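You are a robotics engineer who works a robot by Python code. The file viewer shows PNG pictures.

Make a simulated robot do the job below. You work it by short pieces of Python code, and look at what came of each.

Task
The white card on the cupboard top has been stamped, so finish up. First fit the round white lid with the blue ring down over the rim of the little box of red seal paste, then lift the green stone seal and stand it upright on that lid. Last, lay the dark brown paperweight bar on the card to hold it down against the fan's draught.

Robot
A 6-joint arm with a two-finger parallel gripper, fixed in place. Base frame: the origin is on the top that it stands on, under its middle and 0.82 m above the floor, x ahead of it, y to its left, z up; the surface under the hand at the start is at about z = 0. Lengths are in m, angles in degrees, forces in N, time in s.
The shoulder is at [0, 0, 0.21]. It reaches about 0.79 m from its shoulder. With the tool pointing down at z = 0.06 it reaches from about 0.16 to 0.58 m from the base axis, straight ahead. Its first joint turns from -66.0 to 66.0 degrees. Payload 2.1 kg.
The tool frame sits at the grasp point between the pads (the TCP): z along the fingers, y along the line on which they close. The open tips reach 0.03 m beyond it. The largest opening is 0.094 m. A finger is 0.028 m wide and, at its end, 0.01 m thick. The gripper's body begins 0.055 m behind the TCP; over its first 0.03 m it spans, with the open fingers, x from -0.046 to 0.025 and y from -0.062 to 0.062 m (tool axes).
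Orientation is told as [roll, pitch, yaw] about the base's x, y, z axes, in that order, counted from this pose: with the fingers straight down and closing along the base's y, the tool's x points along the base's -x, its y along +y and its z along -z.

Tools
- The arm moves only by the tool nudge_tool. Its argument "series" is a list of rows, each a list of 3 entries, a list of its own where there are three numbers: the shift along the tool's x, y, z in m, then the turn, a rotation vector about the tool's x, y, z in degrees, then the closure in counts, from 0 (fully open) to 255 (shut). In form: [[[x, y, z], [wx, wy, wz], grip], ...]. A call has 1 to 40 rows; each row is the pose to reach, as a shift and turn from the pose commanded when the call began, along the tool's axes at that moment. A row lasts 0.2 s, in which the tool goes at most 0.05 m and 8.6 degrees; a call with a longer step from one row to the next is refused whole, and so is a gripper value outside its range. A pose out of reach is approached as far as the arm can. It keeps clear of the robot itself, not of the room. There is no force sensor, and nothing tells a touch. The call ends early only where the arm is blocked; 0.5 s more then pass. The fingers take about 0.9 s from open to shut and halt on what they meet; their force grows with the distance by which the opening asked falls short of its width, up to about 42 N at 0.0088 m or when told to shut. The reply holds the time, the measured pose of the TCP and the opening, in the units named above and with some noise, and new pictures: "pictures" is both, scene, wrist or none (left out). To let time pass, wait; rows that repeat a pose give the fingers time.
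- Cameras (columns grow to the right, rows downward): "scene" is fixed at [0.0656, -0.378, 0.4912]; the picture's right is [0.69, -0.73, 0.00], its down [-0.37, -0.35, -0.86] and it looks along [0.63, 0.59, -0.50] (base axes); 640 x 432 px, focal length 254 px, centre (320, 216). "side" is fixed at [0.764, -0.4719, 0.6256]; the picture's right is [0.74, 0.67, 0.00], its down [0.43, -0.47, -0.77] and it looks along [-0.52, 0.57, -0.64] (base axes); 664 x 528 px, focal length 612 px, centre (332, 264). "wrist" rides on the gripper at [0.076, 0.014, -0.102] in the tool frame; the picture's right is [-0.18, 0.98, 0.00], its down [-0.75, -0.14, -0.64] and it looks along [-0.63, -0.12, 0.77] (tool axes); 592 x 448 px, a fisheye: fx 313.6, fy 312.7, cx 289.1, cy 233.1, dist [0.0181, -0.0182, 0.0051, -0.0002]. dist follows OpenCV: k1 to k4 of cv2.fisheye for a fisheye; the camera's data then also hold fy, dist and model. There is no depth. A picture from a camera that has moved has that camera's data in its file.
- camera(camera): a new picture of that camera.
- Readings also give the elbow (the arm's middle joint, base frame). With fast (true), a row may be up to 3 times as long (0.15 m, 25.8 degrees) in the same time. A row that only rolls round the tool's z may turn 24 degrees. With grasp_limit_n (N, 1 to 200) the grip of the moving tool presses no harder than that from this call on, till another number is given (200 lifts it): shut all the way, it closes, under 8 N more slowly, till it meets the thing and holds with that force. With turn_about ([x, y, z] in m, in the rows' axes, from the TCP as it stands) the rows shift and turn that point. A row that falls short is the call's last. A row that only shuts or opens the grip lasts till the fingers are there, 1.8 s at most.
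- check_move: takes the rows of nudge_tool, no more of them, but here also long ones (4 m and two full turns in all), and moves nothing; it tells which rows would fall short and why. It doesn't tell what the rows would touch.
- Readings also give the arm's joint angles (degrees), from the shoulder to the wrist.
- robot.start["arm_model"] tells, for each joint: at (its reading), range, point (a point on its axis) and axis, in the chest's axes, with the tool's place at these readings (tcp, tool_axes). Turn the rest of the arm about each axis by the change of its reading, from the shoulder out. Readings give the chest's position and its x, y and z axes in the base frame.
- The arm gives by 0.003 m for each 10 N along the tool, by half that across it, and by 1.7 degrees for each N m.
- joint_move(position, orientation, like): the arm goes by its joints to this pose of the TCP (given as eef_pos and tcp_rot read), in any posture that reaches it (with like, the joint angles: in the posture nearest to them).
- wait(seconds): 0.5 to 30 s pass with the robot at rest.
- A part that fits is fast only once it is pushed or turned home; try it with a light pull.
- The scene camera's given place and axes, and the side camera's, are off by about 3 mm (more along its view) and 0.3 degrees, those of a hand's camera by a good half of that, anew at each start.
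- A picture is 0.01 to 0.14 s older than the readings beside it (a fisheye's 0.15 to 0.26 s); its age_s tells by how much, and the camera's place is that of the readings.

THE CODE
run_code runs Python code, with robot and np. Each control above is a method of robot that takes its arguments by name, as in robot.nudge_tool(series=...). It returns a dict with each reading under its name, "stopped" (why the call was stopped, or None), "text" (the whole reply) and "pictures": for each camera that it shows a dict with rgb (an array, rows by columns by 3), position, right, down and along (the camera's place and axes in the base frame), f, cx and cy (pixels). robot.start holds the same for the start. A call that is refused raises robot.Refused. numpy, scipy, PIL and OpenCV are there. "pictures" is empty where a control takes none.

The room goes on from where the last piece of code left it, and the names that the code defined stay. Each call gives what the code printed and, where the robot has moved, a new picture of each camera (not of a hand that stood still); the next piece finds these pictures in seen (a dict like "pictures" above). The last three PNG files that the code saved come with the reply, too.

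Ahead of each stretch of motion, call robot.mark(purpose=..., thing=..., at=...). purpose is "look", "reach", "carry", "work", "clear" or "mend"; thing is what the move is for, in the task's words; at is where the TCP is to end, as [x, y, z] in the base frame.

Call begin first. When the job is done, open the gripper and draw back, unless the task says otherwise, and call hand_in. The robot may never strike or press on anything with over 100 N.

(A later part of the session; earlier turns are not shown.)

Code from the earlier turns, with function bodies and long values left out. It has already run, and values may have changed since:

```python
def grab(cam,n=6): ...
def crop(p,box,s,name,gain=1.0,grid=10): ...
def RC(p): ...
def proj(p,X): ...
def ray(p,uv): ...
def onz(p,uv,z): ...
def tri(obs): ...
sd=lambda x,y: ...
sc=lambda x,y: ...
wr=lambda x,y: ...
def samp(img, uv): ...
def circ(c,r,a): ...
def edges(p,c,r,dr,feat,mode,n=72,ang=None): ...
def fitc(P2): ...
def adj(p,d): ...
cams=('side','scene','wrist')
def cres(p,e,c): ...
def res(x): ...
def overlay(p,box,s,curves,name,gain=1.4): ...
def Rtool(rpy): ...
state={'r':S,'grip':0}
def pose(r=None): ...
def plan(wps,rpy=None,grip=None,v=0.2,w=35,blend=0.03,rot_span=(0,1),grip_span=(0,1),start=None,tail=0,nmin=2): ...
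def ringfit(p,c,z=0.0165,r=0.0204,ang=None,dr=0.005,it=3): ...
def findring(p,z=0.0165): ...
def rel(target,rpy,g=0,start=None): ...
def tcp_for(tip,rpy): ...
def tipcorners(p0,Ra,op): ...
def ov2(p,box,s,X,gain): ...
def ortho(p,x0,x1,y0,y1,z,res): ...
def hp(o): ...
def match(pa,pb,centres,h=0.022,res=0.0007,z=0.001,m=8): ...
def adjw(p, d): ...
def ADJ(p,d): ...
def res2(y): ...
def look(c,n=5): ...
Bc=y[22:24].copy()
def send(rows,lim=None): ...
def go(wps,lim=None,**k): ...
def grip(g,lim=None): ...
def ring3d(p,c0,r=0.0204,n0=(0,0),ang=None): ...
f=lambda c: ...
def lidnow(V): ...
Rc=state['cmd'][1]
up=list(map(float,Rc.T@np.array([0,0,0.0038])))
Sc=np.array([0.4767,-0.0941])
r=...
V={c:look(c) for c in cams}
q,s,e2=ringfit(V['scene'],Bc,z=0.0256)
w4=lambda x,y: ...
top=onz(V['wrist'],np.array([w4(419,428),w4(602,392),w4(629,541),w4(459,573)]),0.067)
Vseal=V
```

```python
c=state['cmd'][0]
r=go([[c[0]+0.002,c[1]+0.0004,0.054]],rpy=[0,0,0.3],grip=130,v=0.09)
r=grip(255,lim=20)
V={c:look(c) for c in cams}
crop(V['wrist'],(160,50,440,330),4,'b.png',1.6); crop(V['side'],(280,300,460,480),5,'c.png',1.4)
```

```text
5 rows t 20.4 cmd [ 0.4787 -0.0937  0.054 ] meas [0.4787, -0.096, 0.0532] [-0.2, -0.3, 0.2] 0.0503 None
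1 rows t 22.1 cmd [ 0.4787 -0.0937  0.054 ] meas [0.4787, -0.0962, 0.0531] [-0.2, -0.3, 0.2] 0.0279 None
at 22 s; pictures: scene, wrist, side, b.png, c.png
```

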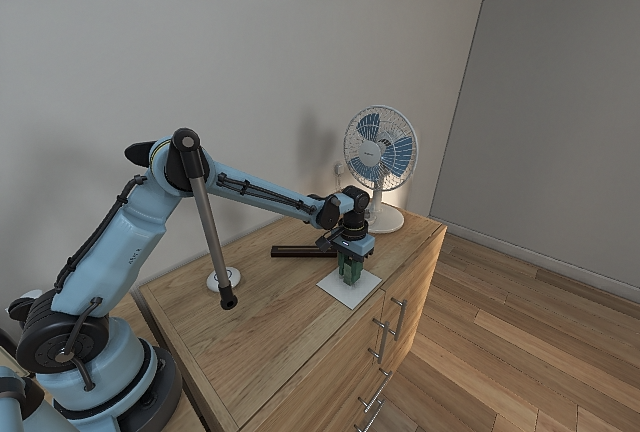

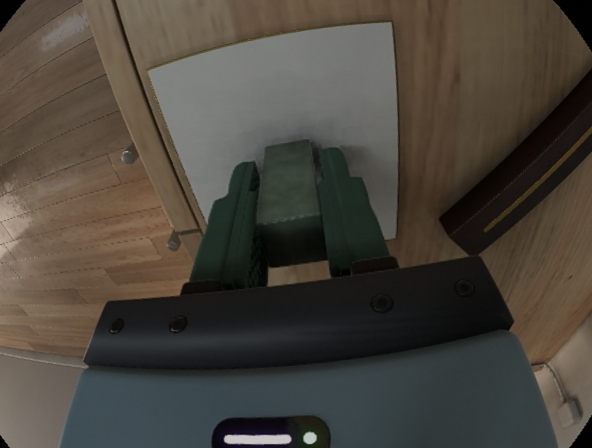

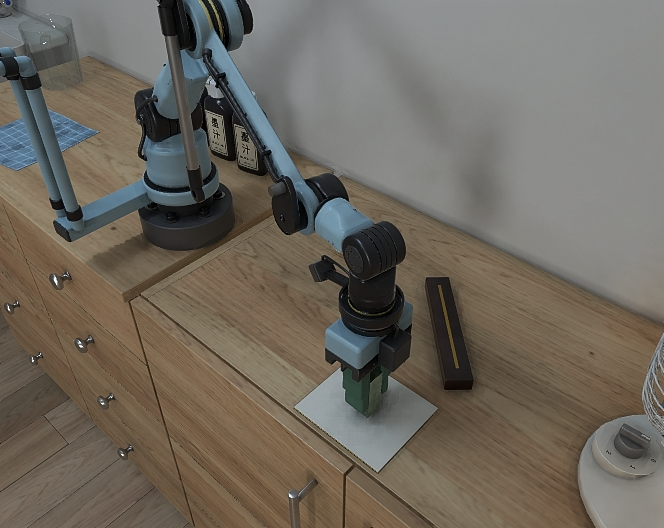

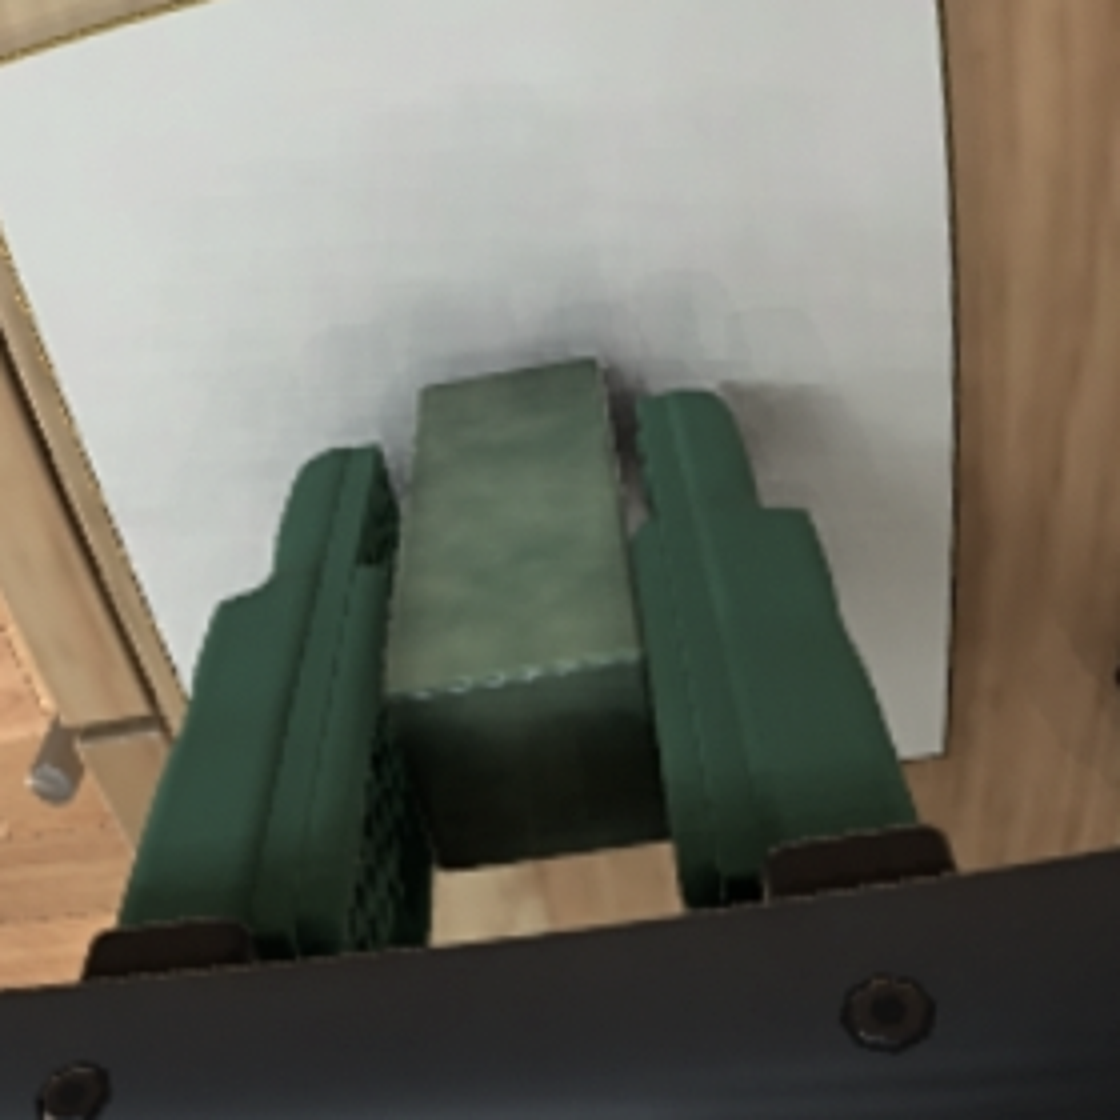

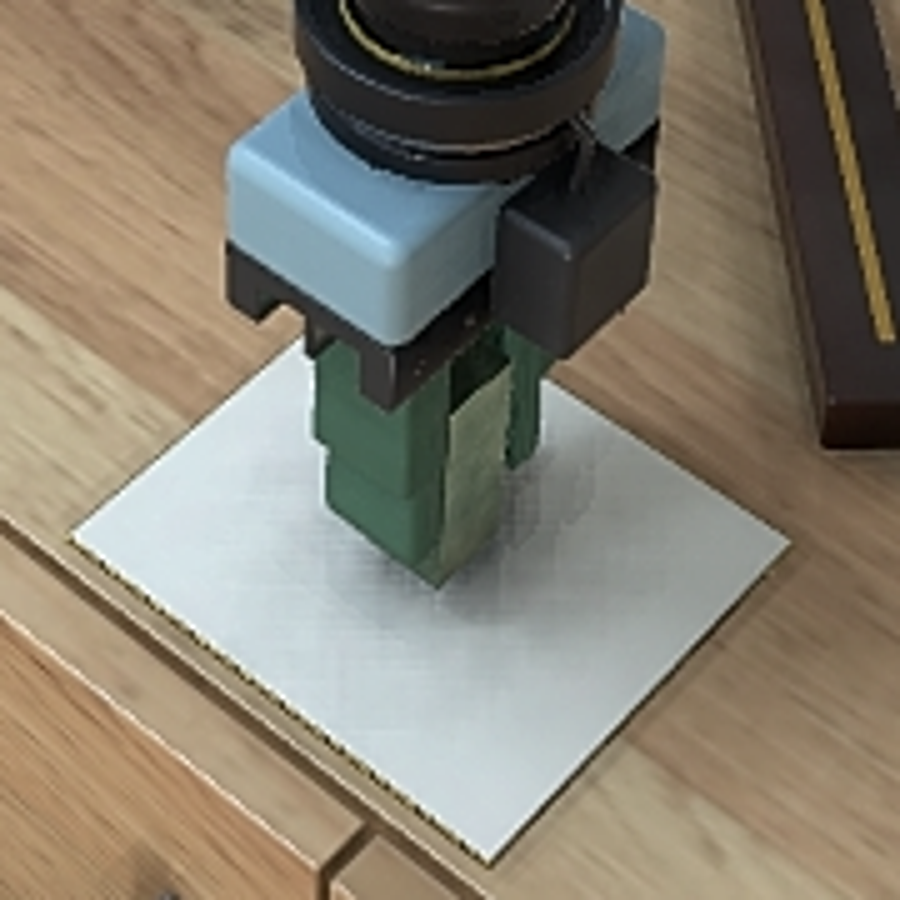

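```python
Vsg=V; psg,Rsg=pose()
robot.mark(purpose='carry',thing='green stone seal',at=[0.252,0.148,0.077])
c=state['cmd'][0]
r=go([c+[0,0,0.07],[0.2522,0.1488,0.130],[0.2522,0.1488,0.090]],v=0.2,blend=0.04,tail=1)
V={c:look(c) for c in cams}
crop(V['wrist'],(160,50,440,330),4,'b.png',1.6); crop(V['side'],(315,170,400,270),10,'a.png',1.6); crop(V['side'],(280,260,500,480),5,'c.png',1.4)
```

```text
17 rows t 25.7 cmd [0.2522 0.1488 0.09  ] meas [0.2528, 0.1481, 0.0893] [-0.2, -0.3, 0.2] 0.0279 None
at 26 s; pictures: scene, wrist, side, b.png, a.png, c.png
```

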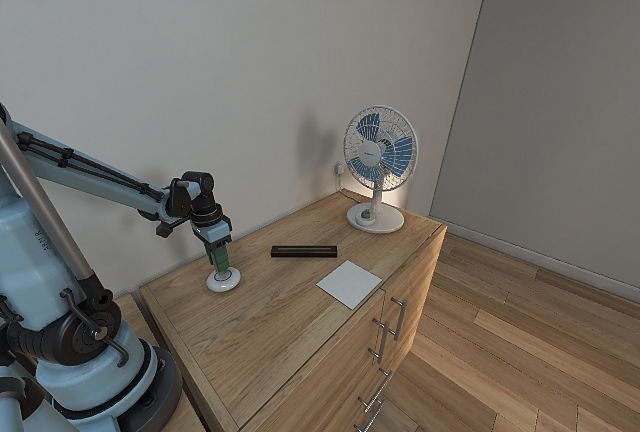

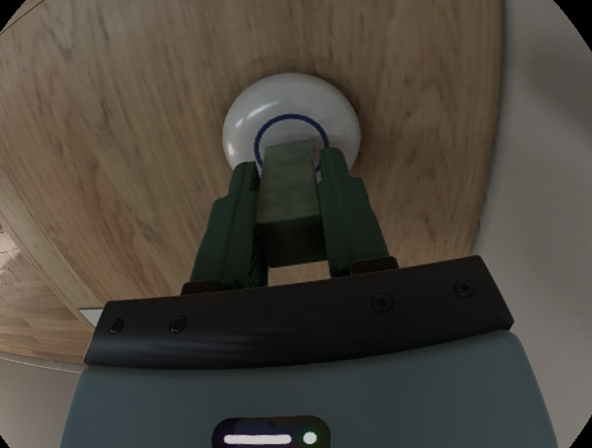

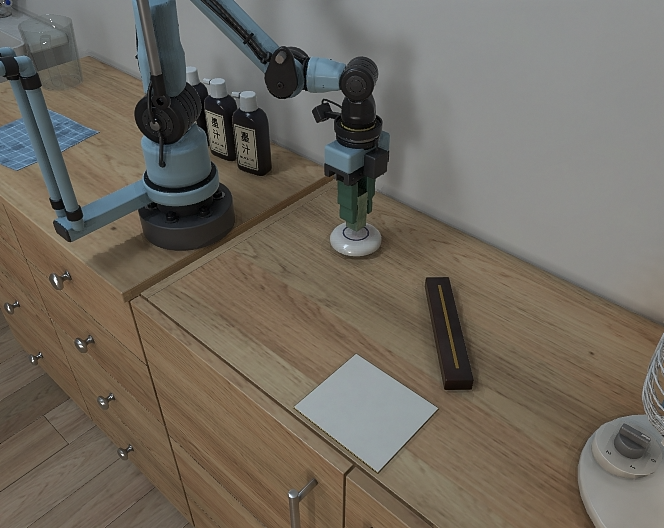

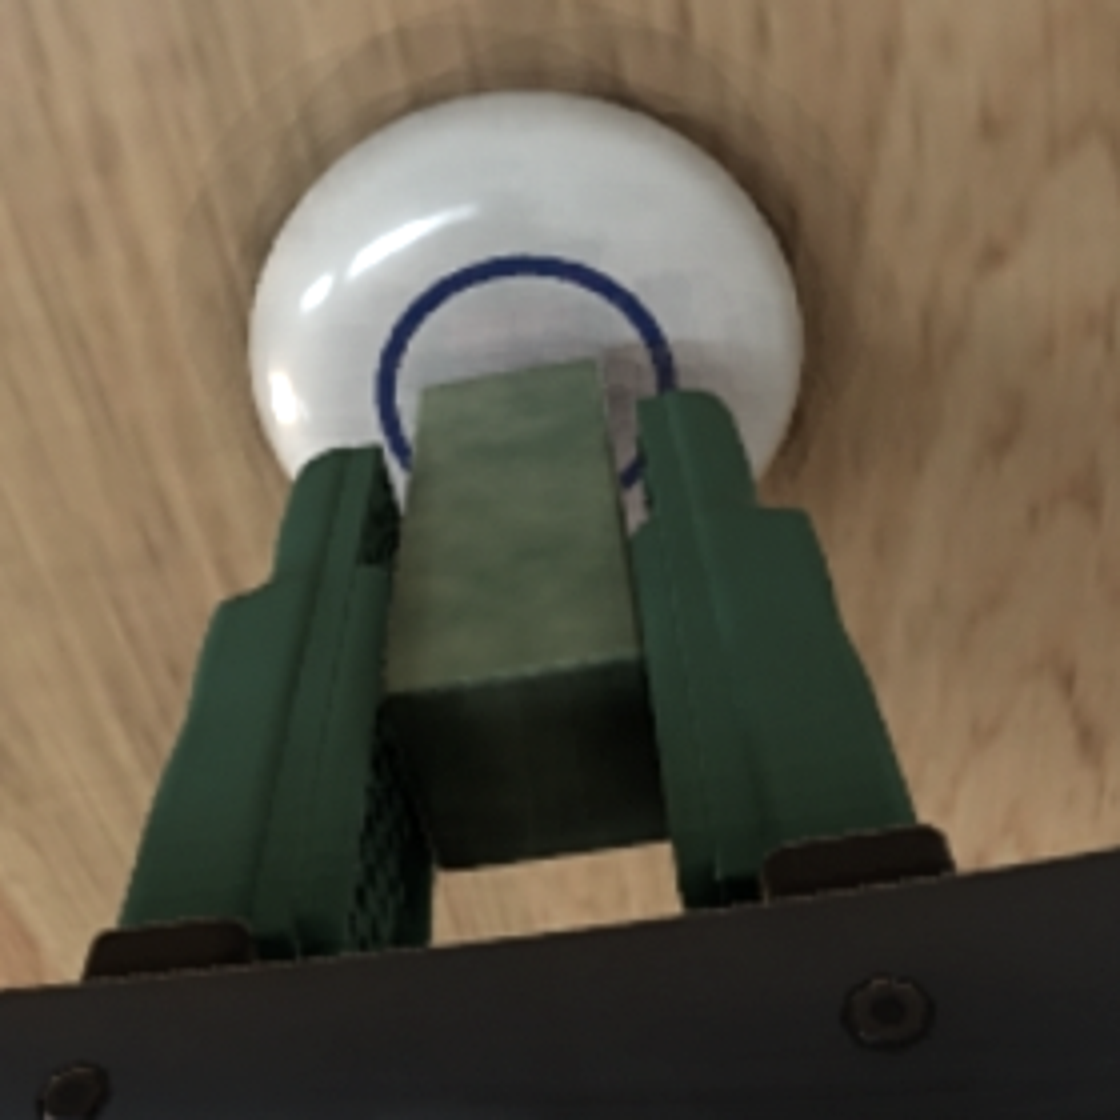

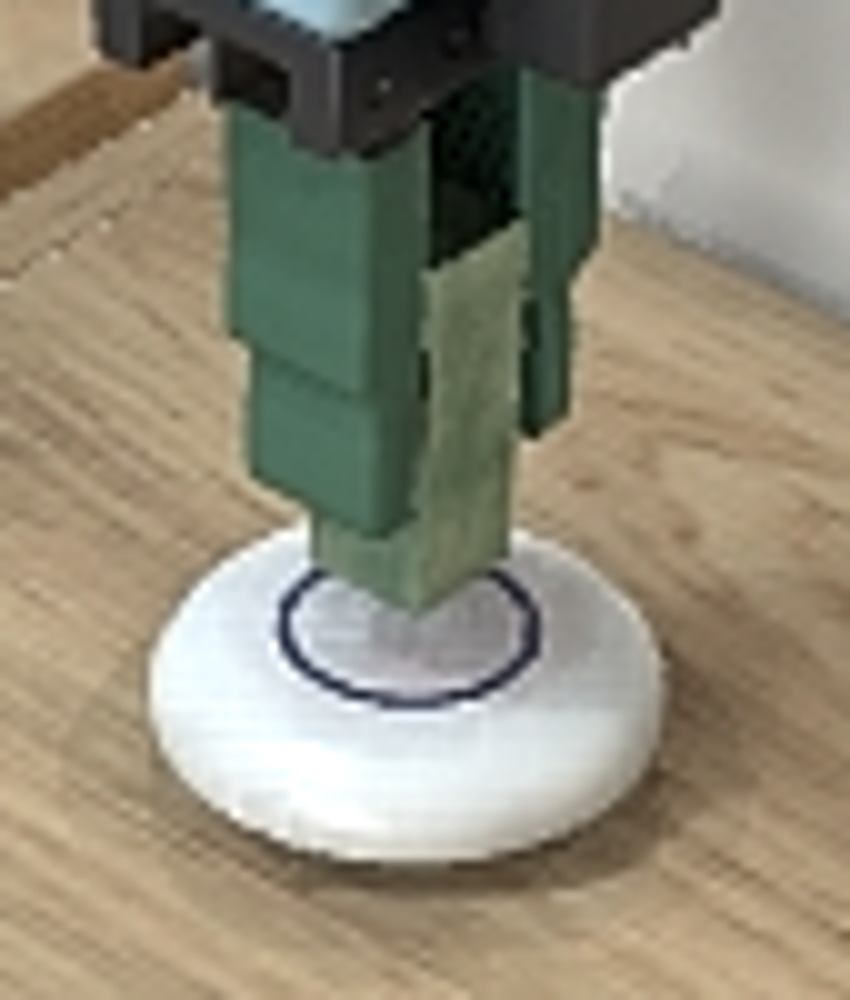

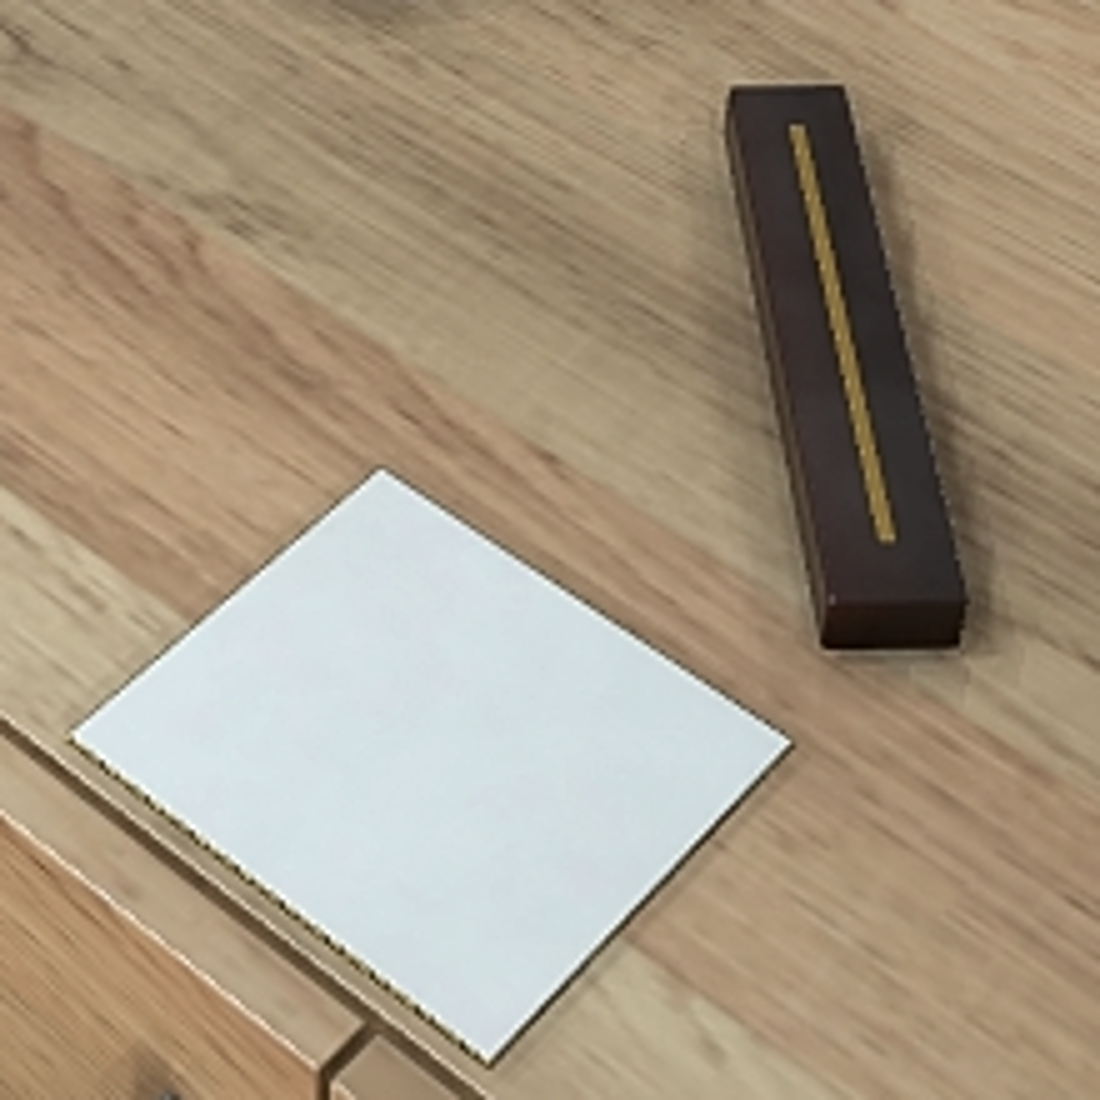

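```python
p0,Ra=pose()
q,s,e=ringfit(V['wrist'],Bc,z=0.0256,ang=np.radians(np.linspace(105,275,50))); print('ring wrist',q,s)
q,s,e=ringfit(V['side'],Bc,z=0.0256,ang=np.radians(np.linspace(-150,60,50))); print('ring side',q,s)
fb=np.array([w4(421,388),w4(598,359)])
print('at grasp',onz(Vsg['wrist'],fb,0.002)-psg)
zf=p0[2]-0.0511
ft=onz(V['wrist'],fb,zf); print('foot near edge',ft,'centre',ft.mean(0)+[0.0117,0,0])
s10=lambda x,y:np.array([315+x/10,170+y/10])
fs_=onz(V['side'],np.array([s10(311,562),s10(417,617),s10(510,562)]),zf); print(fs_,(fs_[0]+fs_[2])/2)
```

```text
ring wrist [0.2514 0.1465 0.0201] 6.283605948742396e-05
ring side [0.2516 0.1483 0.0204] 0.00027685792663432676
at grasp [[-0.0114 -0.0115 -0.0511]
 [-0.0113  0.0119 -0.0511]]
foot near edge [[0.2417 0.134  0.0382]
 [0.2418 0.1576 0.0382]] centre [0.2534 0.1458 0.0382]
[[0.2393 0.1378 0.0382]
 [0.2617 0.138  0.0382]
 [0.2632 0.1595 0.0382]] [0.2513 0.1486 0.0382]
at 26 s; pictures: none, as the robot has not moved
```

```python
def onx(p,uv,xt,p0,Ra):
    d=ray(p,uv)@Ra; o=Ra.T@(p['position']-p0); t=(xt-o[0])/d[:,0]; return o+d*t[:,None]
print('finger steps',onx(V['wrist'],np.array([w4(383,446),w4(360,566),w4(390,566),w4(637,398),w4(652,515),w4(633,540)]),0.0137,p0,Ra))
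c=state['cmd'][0]
r=go([[c[0]-0.0008,c[1]+0.0003,0.0763]],v=0.022)
V={c:look(c) for c in cams}
crop(V['wrist'],(160,50,440,330),4,'b.png',1.6); crop(V['side'],(315,170,400,270),10,'a.png',1.6)
```

```text
finger steps [[ 0.0137 -0.0165  0.0302]
 [ 0.0137 -0.0165  0.0033]
 [ 0.0137 -0.0133  0.0024]
 [ 0.0137  0.0135  0.0317]
 [ 0.0137  0.0127  0.0041]
 [ 0.0137  0.0105 -0.    ]]
5 rows t 26.9 cmd [0.2514 0.1491 0.0763] meas [0.2531, 0.1487, 0.0757] [-0.2, -0.3, 0.2] 0.0279 None
at 27 s; pictures: scene, wrist, side, b.png, a.png
```

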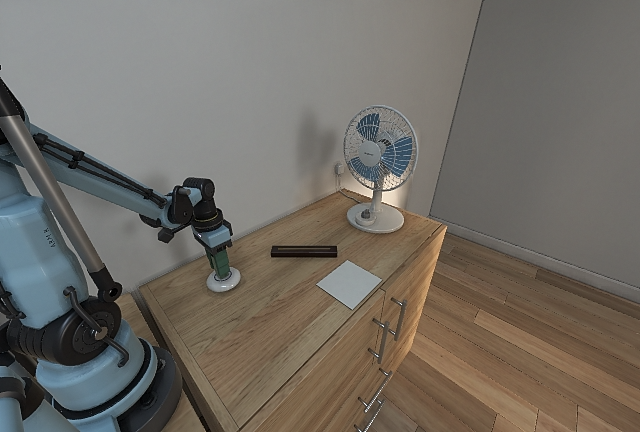

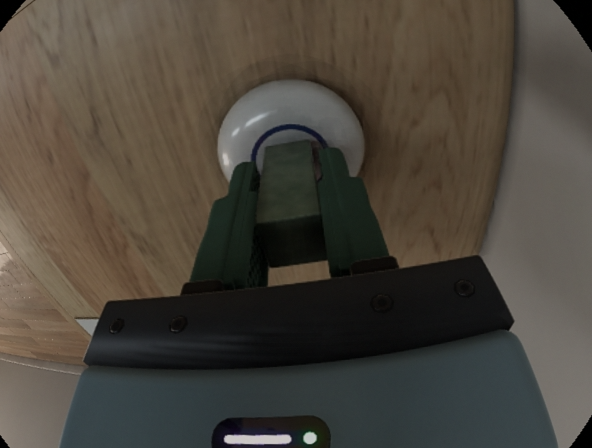

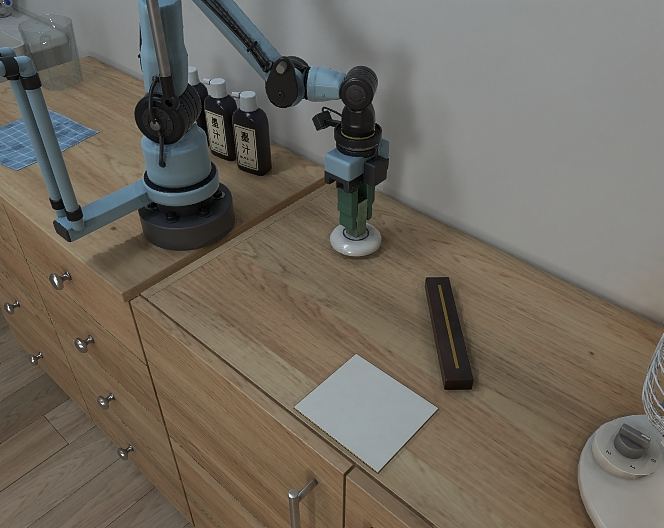

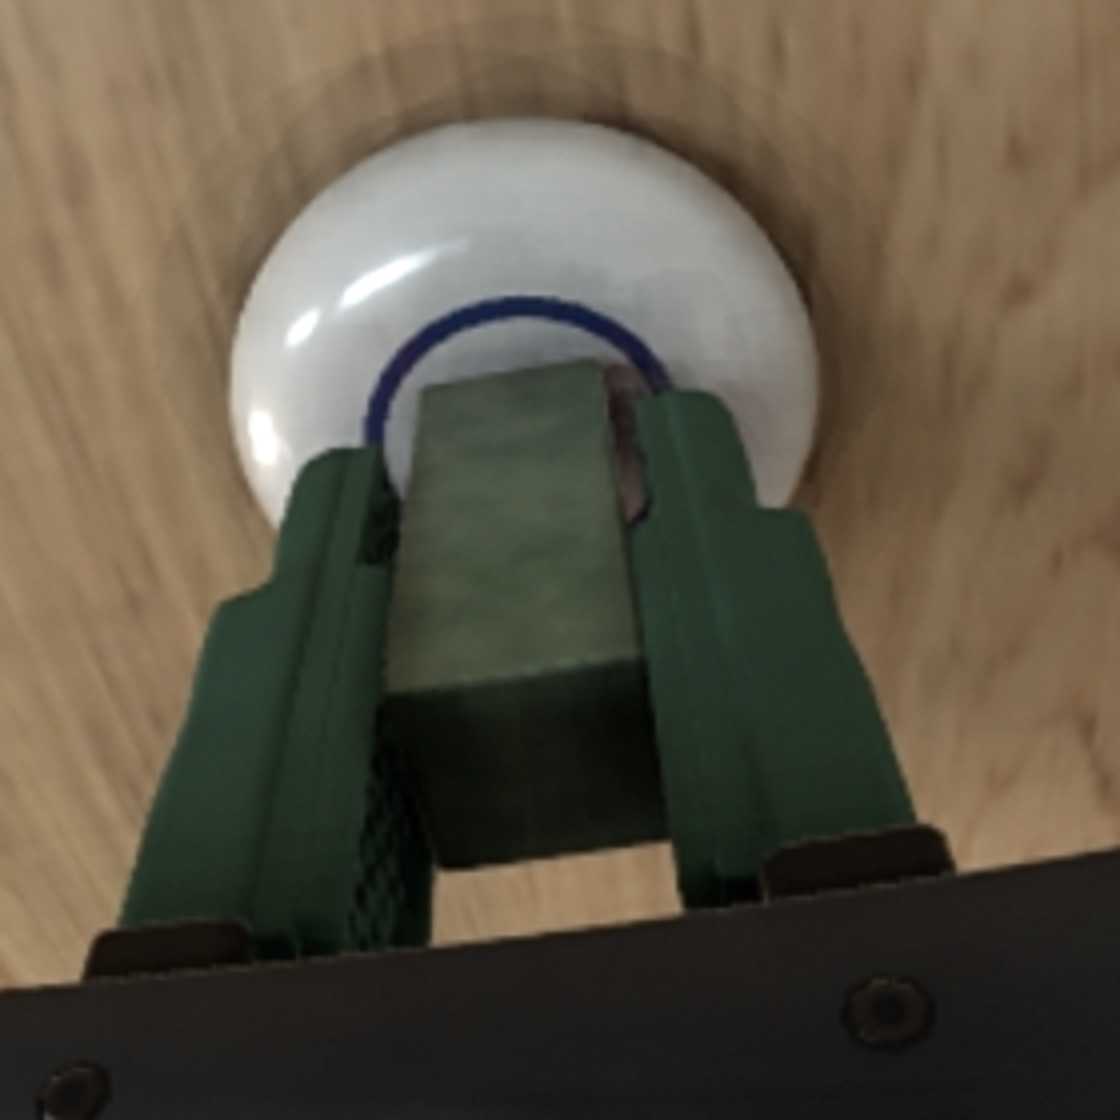

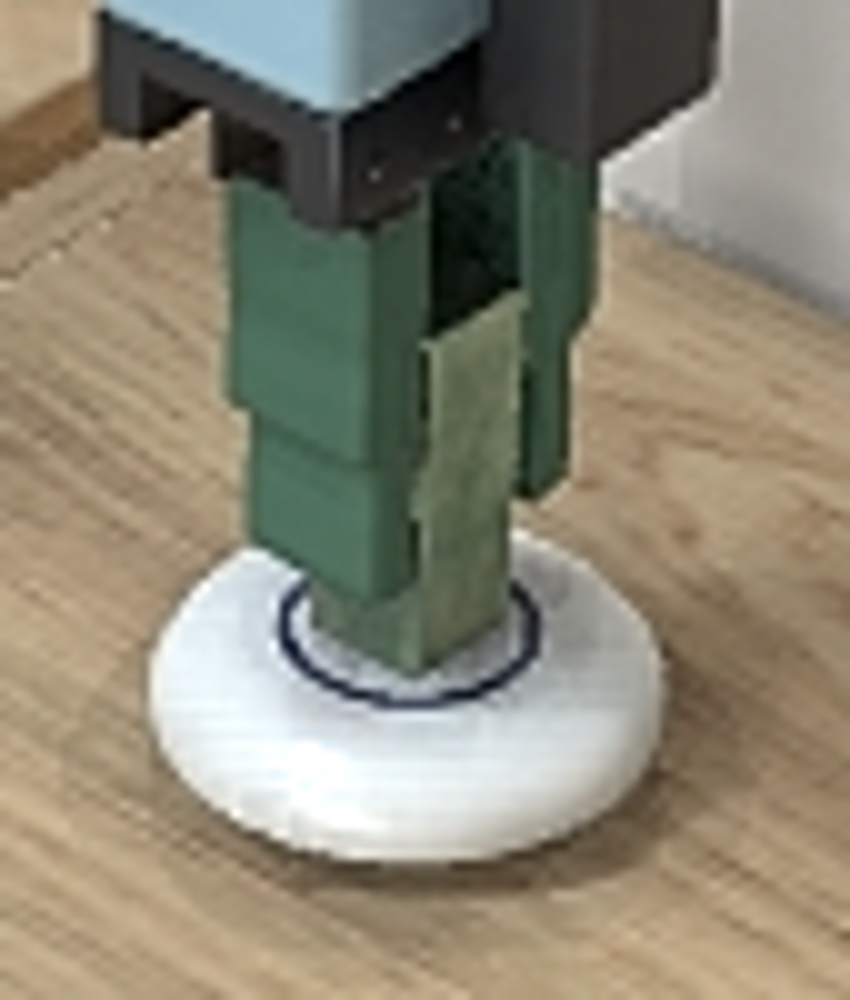

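```python
Rc=state['cmd'][1]; dn=lambda d:list(map(float,Rc.T@np.array([0,0,-d])))
r=send([[dn(0.0008),[0,0,0],255],[dn(0.0015),[0,0,0],255]])
robot.mark(purpose='clear',thing='green stone seal',at=[0.2514,0.1491,0.15])
r=grip(95)
V={c:look(c) for c in cams}
crop(V['wrist'],(160,50,440,330),4,'b.png',1.6); crop(V['side'],(315,170,400,270),10,'a.png',1.6)
w5=lambda x,y:np.array([400+x/5,y/5])
gs=onz(V['side'],np.array([sd(797,125),sd(886,542)]),0.0185); print('gold line side',gs,gs.mean(0),np.degrees(np.arctan2(*(gs[1]-gs[0])[1::-1])))
gw=onz(Vseal['wrist'],np.array([w5(898,241),w5(261,909)]),0.0185); print('gold line wrist',gw,gw.mean(0),np.degrees(np.arctan2(*(gw[1]-gw[0])[1::-1])))
bt=onz(V['side'],np.array([sd(826,601),sd(966,600),sd(731,87),sd(845,86)]),0.0185); print(bt,bt.mean(0))
```

```text
2 rows t 27.4 cmd [0.2514 0.1491 0.0748] meas [0.2531, 0.1487, 0.0755] [-0.1, -0.3, 0.2] 0.0279 None
1 rows t 28.3 cmd [0.2514 0.1491 0.0748] meas [0.2517, 0.1492, 0.0744] [-0.1, -0.3, 0.2] 0.0589 None
gold line side [[0.4223 0.1405 0.0185]
 [0.5318 0.0219 0.0185]] [0.477  0.0812 0.0185] -47.27679048241908
gold line wrist [[0.4251 0.1395 0.0185]
 [0.5347 0.0203 0.0185]] [0.4799 0.0799 0.0185] -47.41914723803686
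[[ 0.5314 -0.0046  0.0185]
 [ 0.5573  0.0194  0.0185]
 [ 0.3976  0.1414  0.0185]
 [ 0.4228  0.1649  0.0185]] [0.4773 0.0803 0.0185]
at 28 s; pictures: scene, wrist, side, b.png, a.png
```

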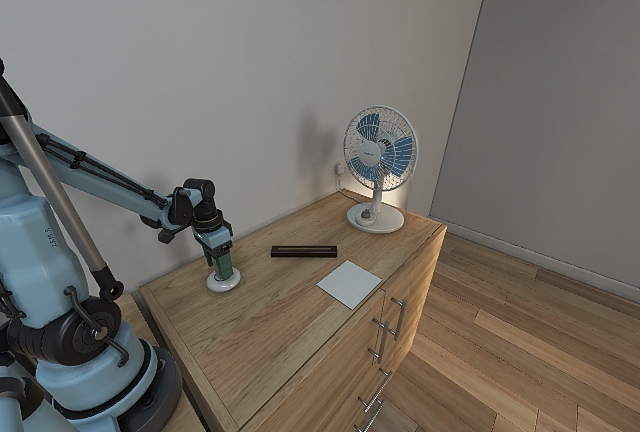

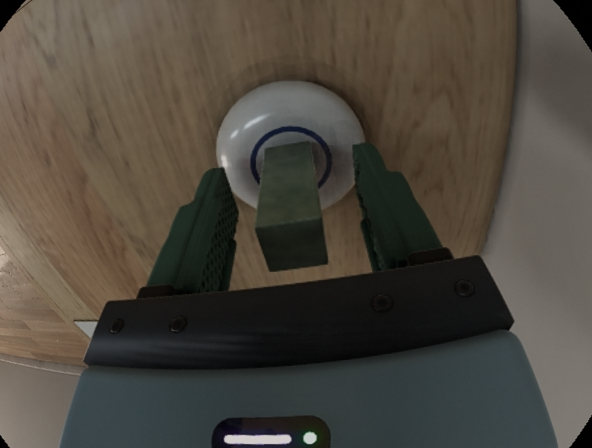

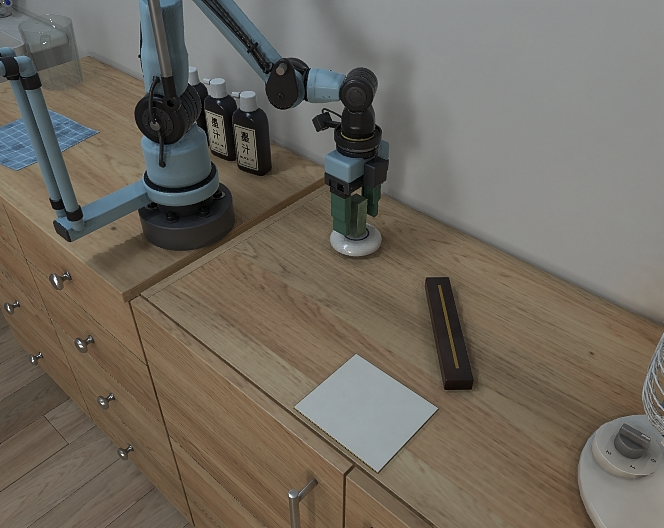

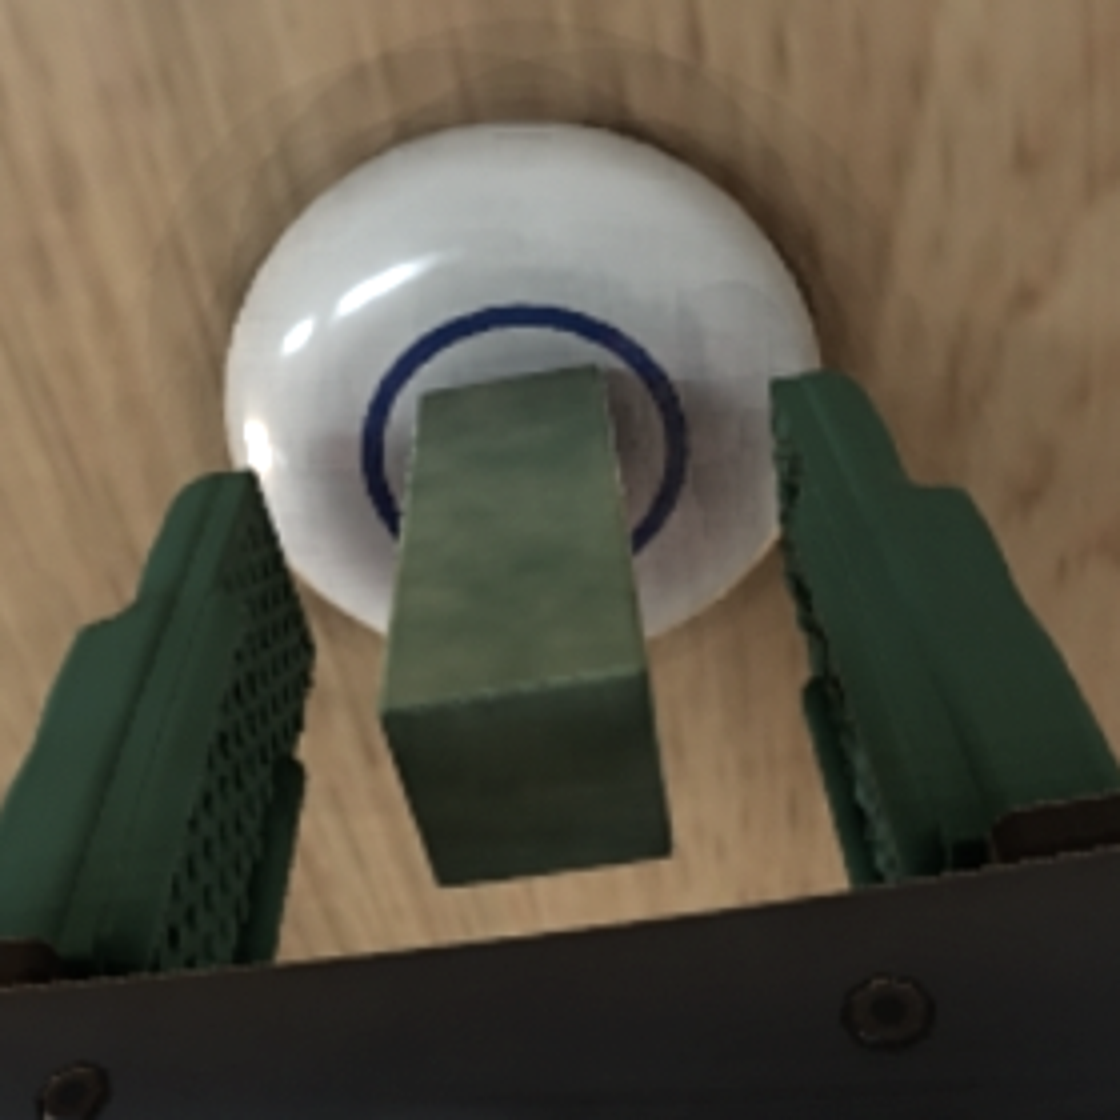

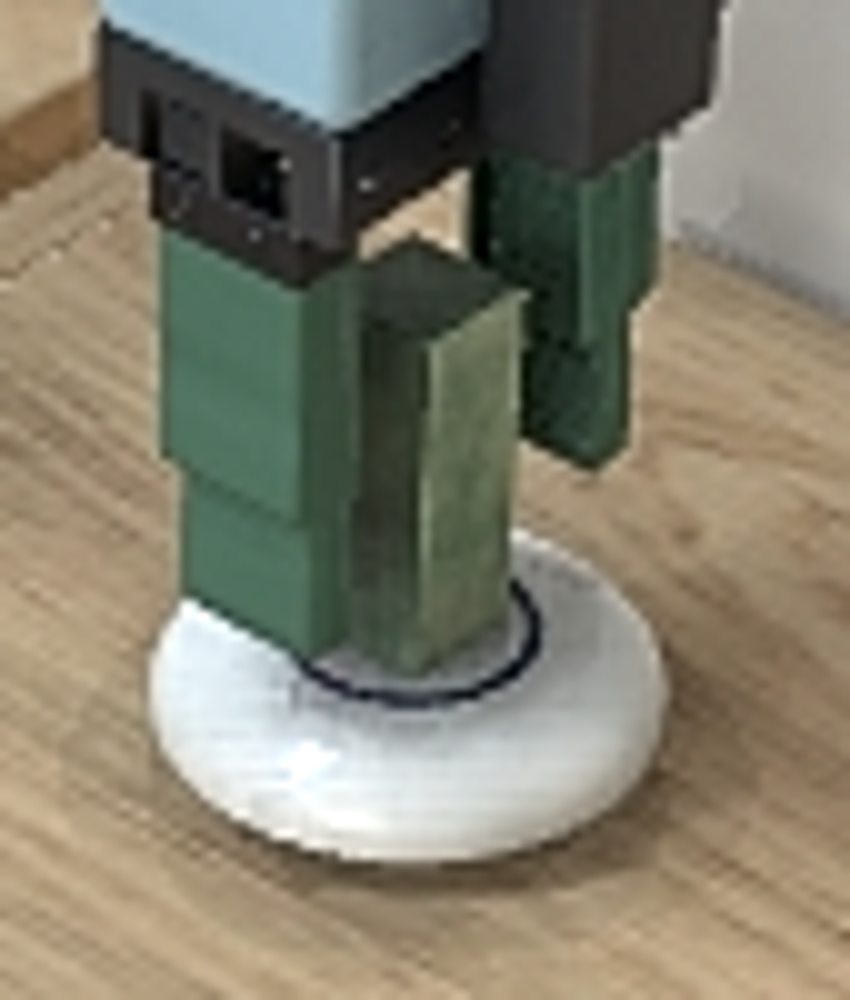

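```python
Kc=np.array([0.4785,0.0806])
robot.mark(purpose='reach',thing='dark brown paperweight bar',at=[0.4785,0.0806,0.0335])
c=state['cmd'][0]
rows=plan([c+[0,0,0.09],[Kc[0]-0.01,Kc[1]+0.003,0.125],[Kc[0],Kc[1],0.068]],rpy=[0,0,-47.3],grip=80,v=0.2,blend=0.04,rot_span=(0.3,0.88),grip_span=(0.35,0.7),tail=1,start=state['cmd'])
print(robot.check_move(series=rows)['text'])
r=send(rows)
V={c:look(c) for c in cams}
crop(V['wrist'],(140,0,460,300),3,'b.png',1.8); crop(V['side'],(315,170,400,270),10,'a.png',1.6)
```

```text
every row is in reach
19 rows t 32.6 cmd [0.4785 0.0806 0.068 ] meas [0.4791, 0.0797, 0.0669] [0.1, 0.1, -47.4] 0.0648 None
at 33 s; pictures: scene, wrist, side, b.png, a.png
```

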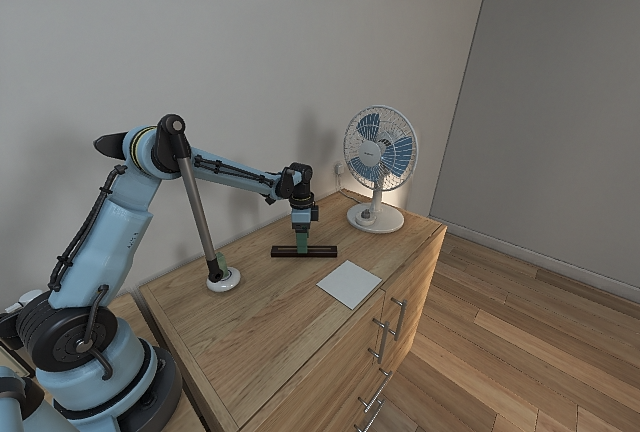

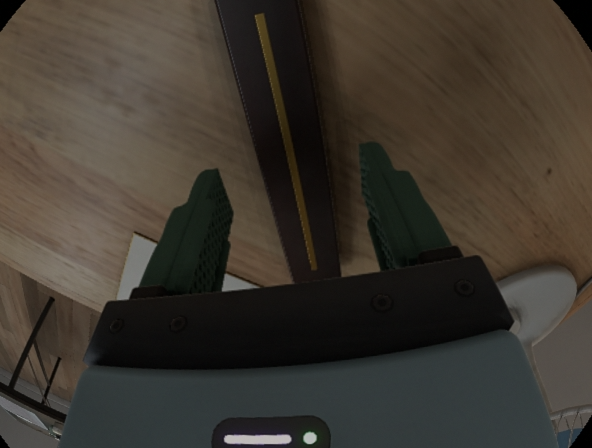

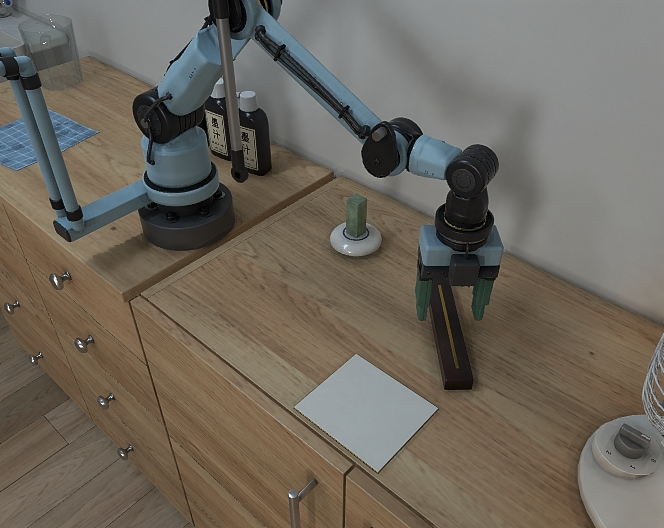

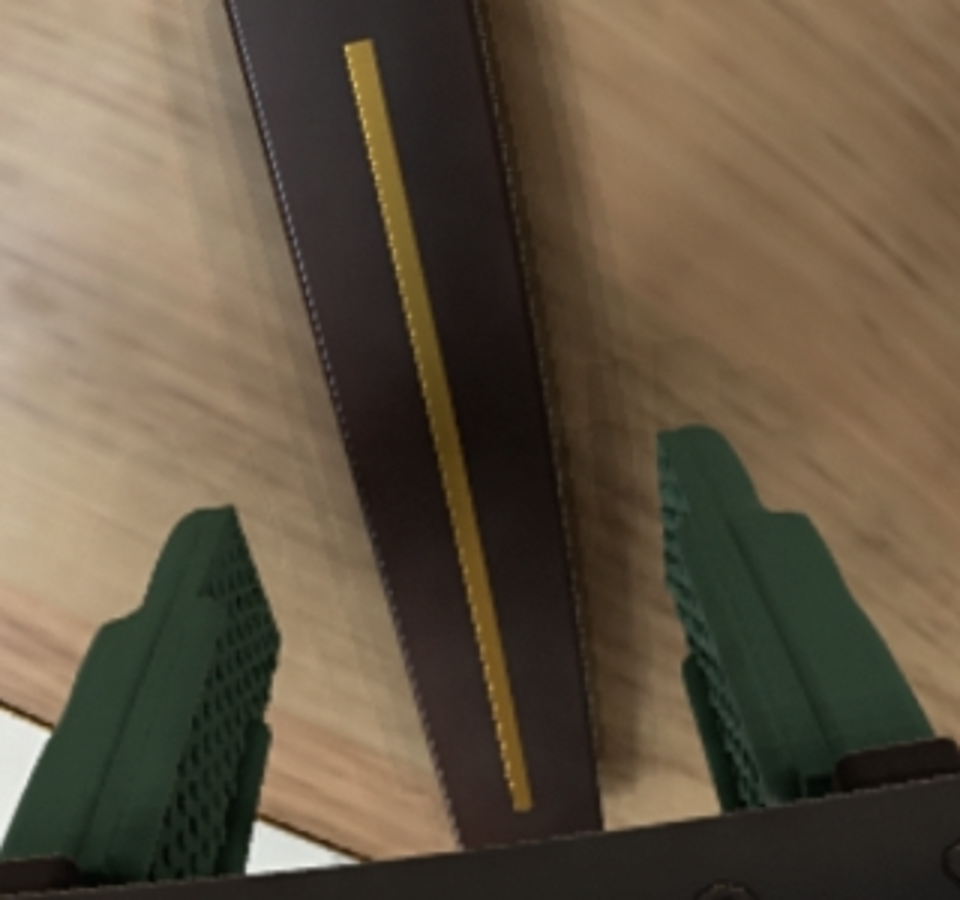

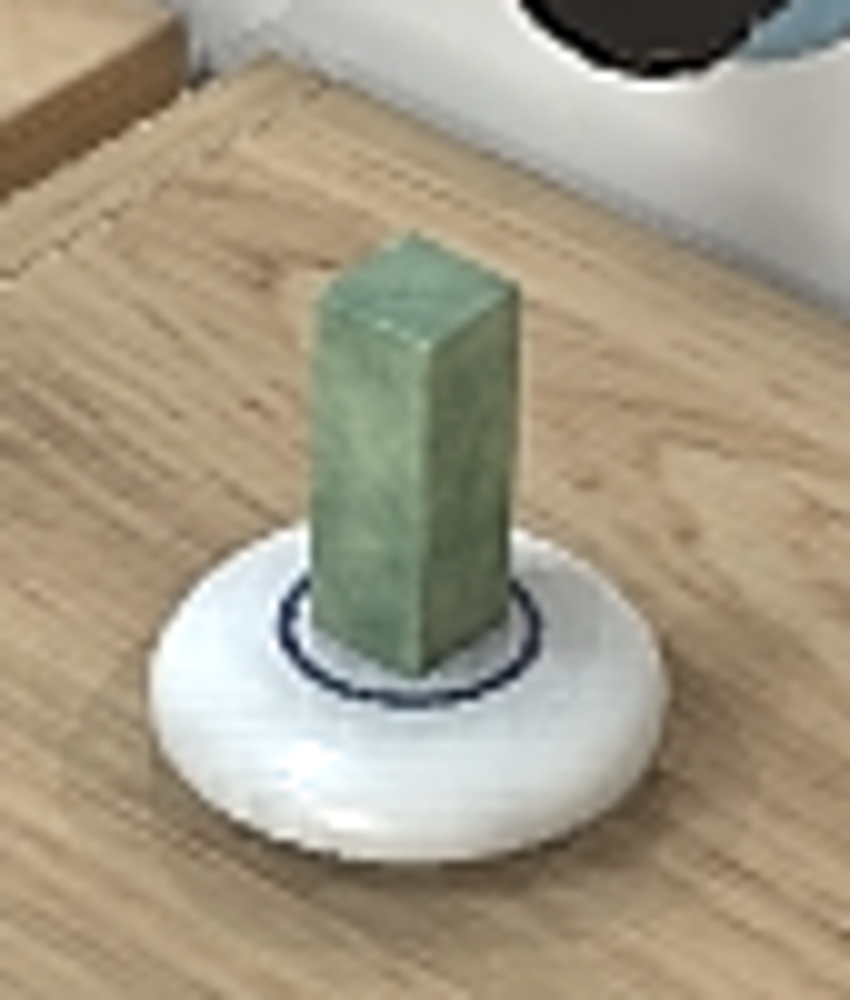

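```python
w3=lambda x,y:np.array([140+x/3,y/3])
gw=onz(V['wrist'],np.array([w3(358,42),w3(523,810)]),0.0185); p0,Ra=pose()
yb=np.degrees(np.arctan2(*(gw[1]-gw[0])[1::-1])); print(gw,gw.mean(0),yb,np.linalg.norm(gw[1]-gw[0]))
d=gw.mean(0)[:2]-p0[:2]; print(d)
assert np.linalg.norm(d)<0.005 and abs(yb+47.3)<2
c=state['cmd'][0]
r=go([[c[0]+d[0],c[1]+d[1],0.0350]],rpy=[0,0,float(yb)],v=0.065)
r=grip(255,lim=30)
V={c:look(c) for c in cams}
crop(V['wrist'],(140,0,460,300),3,'b.png',1.8); crop(V['side'],(390,240,520,400),6,'a.png',1.6)
```

```text
[[0.4255 0.1376 0.0185]
 [0.5361 0.0186 0.0185]] [0.4808 0.0781 0.0185] -47.11025115964357 0.1624511132596165
[ 0.0017 -0.0016]
4 rows t 33.9 cmd [0.4802 0.079  0.035 ] meas [0.4817, 0.0786, 0.0341] [0.1, 0.1, -47.4] 0.0648 None
1 rows t 36.4 cmd [0.4802 0.079  0.035 ] meas [0.4816, 0.0785, 0.0341] [0.1, 0.2, -46.8] 0.0357 None
at 36 s; pictures: scene, wrist, side, b.png, a.png
```

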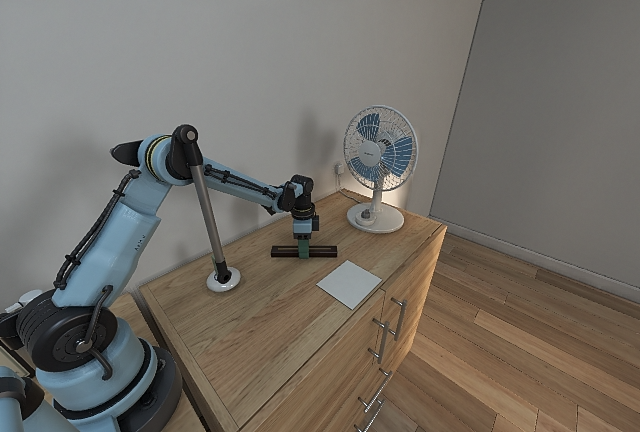

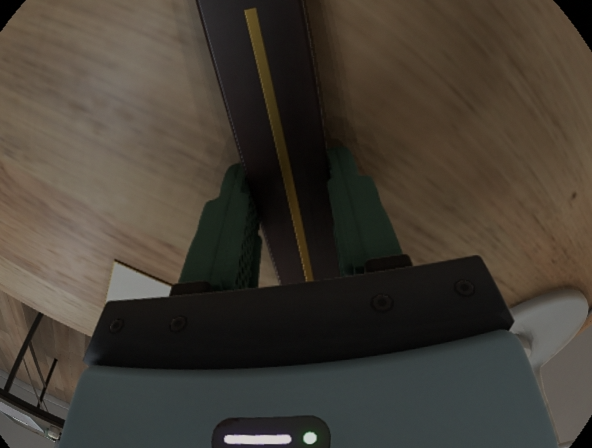

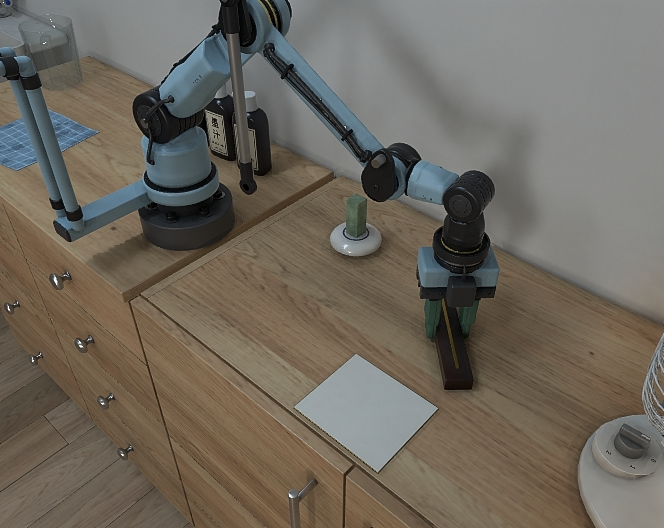

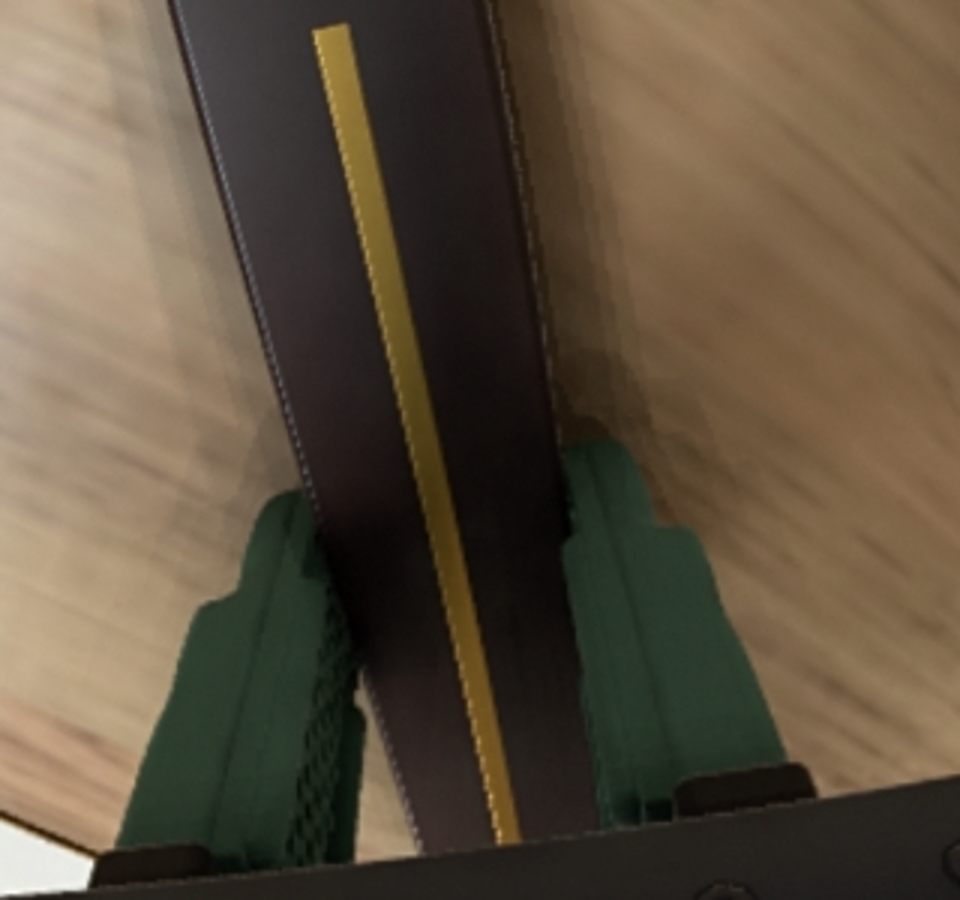

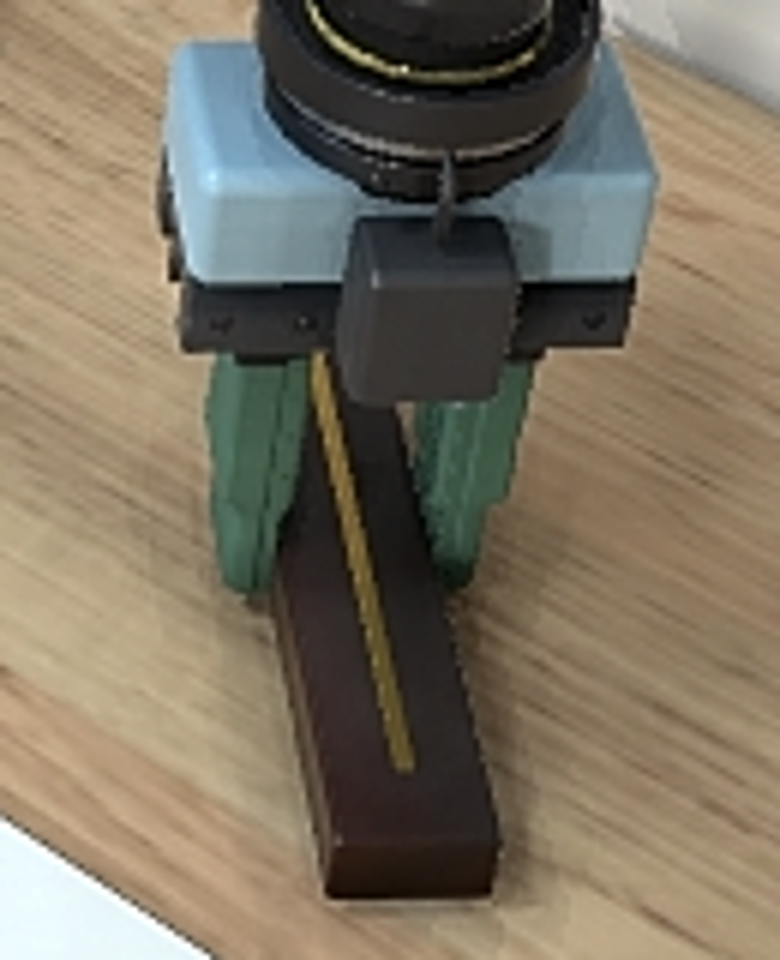

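```python
print('fan base edge',onz(V['side'],np.array([[579,470],[590,440],[585,505]]),0.01))
Vbg=V; pbg,Rbg=pose()
robot.mark(purpose='carry',thing='dark brown paperweight bar',at=[0.4785,-0.0945,0.0358])
c=state['cmd'][0]
r=go([c+[0,0,0.05],[0.4785,-0.0938,0.085],[0.4785,-0.0938,0.049]],rpy=[0,0,0.2],v=0.16,blend=0.03,rot_span=(0.18,0.85),tail=1)
V={c:look(c) for c in cams}
crop(V['wrist'],(120,0,460,300),3,'b.png',1.6); crop(V['side'],(270,300,480,490),5,'a.png',1.4); crop(V['scene'],(290,220,410,320),8,'c.png',1.4)
```

```text
fan base edge [[ 0.7115 -0.0042  0.01  ]
 [ 0.7037  0.0414  0.01  ]
 [ 0.7347 -0.0394  0.01  ]]
17 rows t 40.0 cmd [ 0.4785 -0.0938  0.049 ] meas [0.4792, -0.0958, 0.048] [0.0, -0.3, 0.0] 0.0356 None
at 40 s; pictures: scene, wrist, side, b.png, a.png, c.png
```

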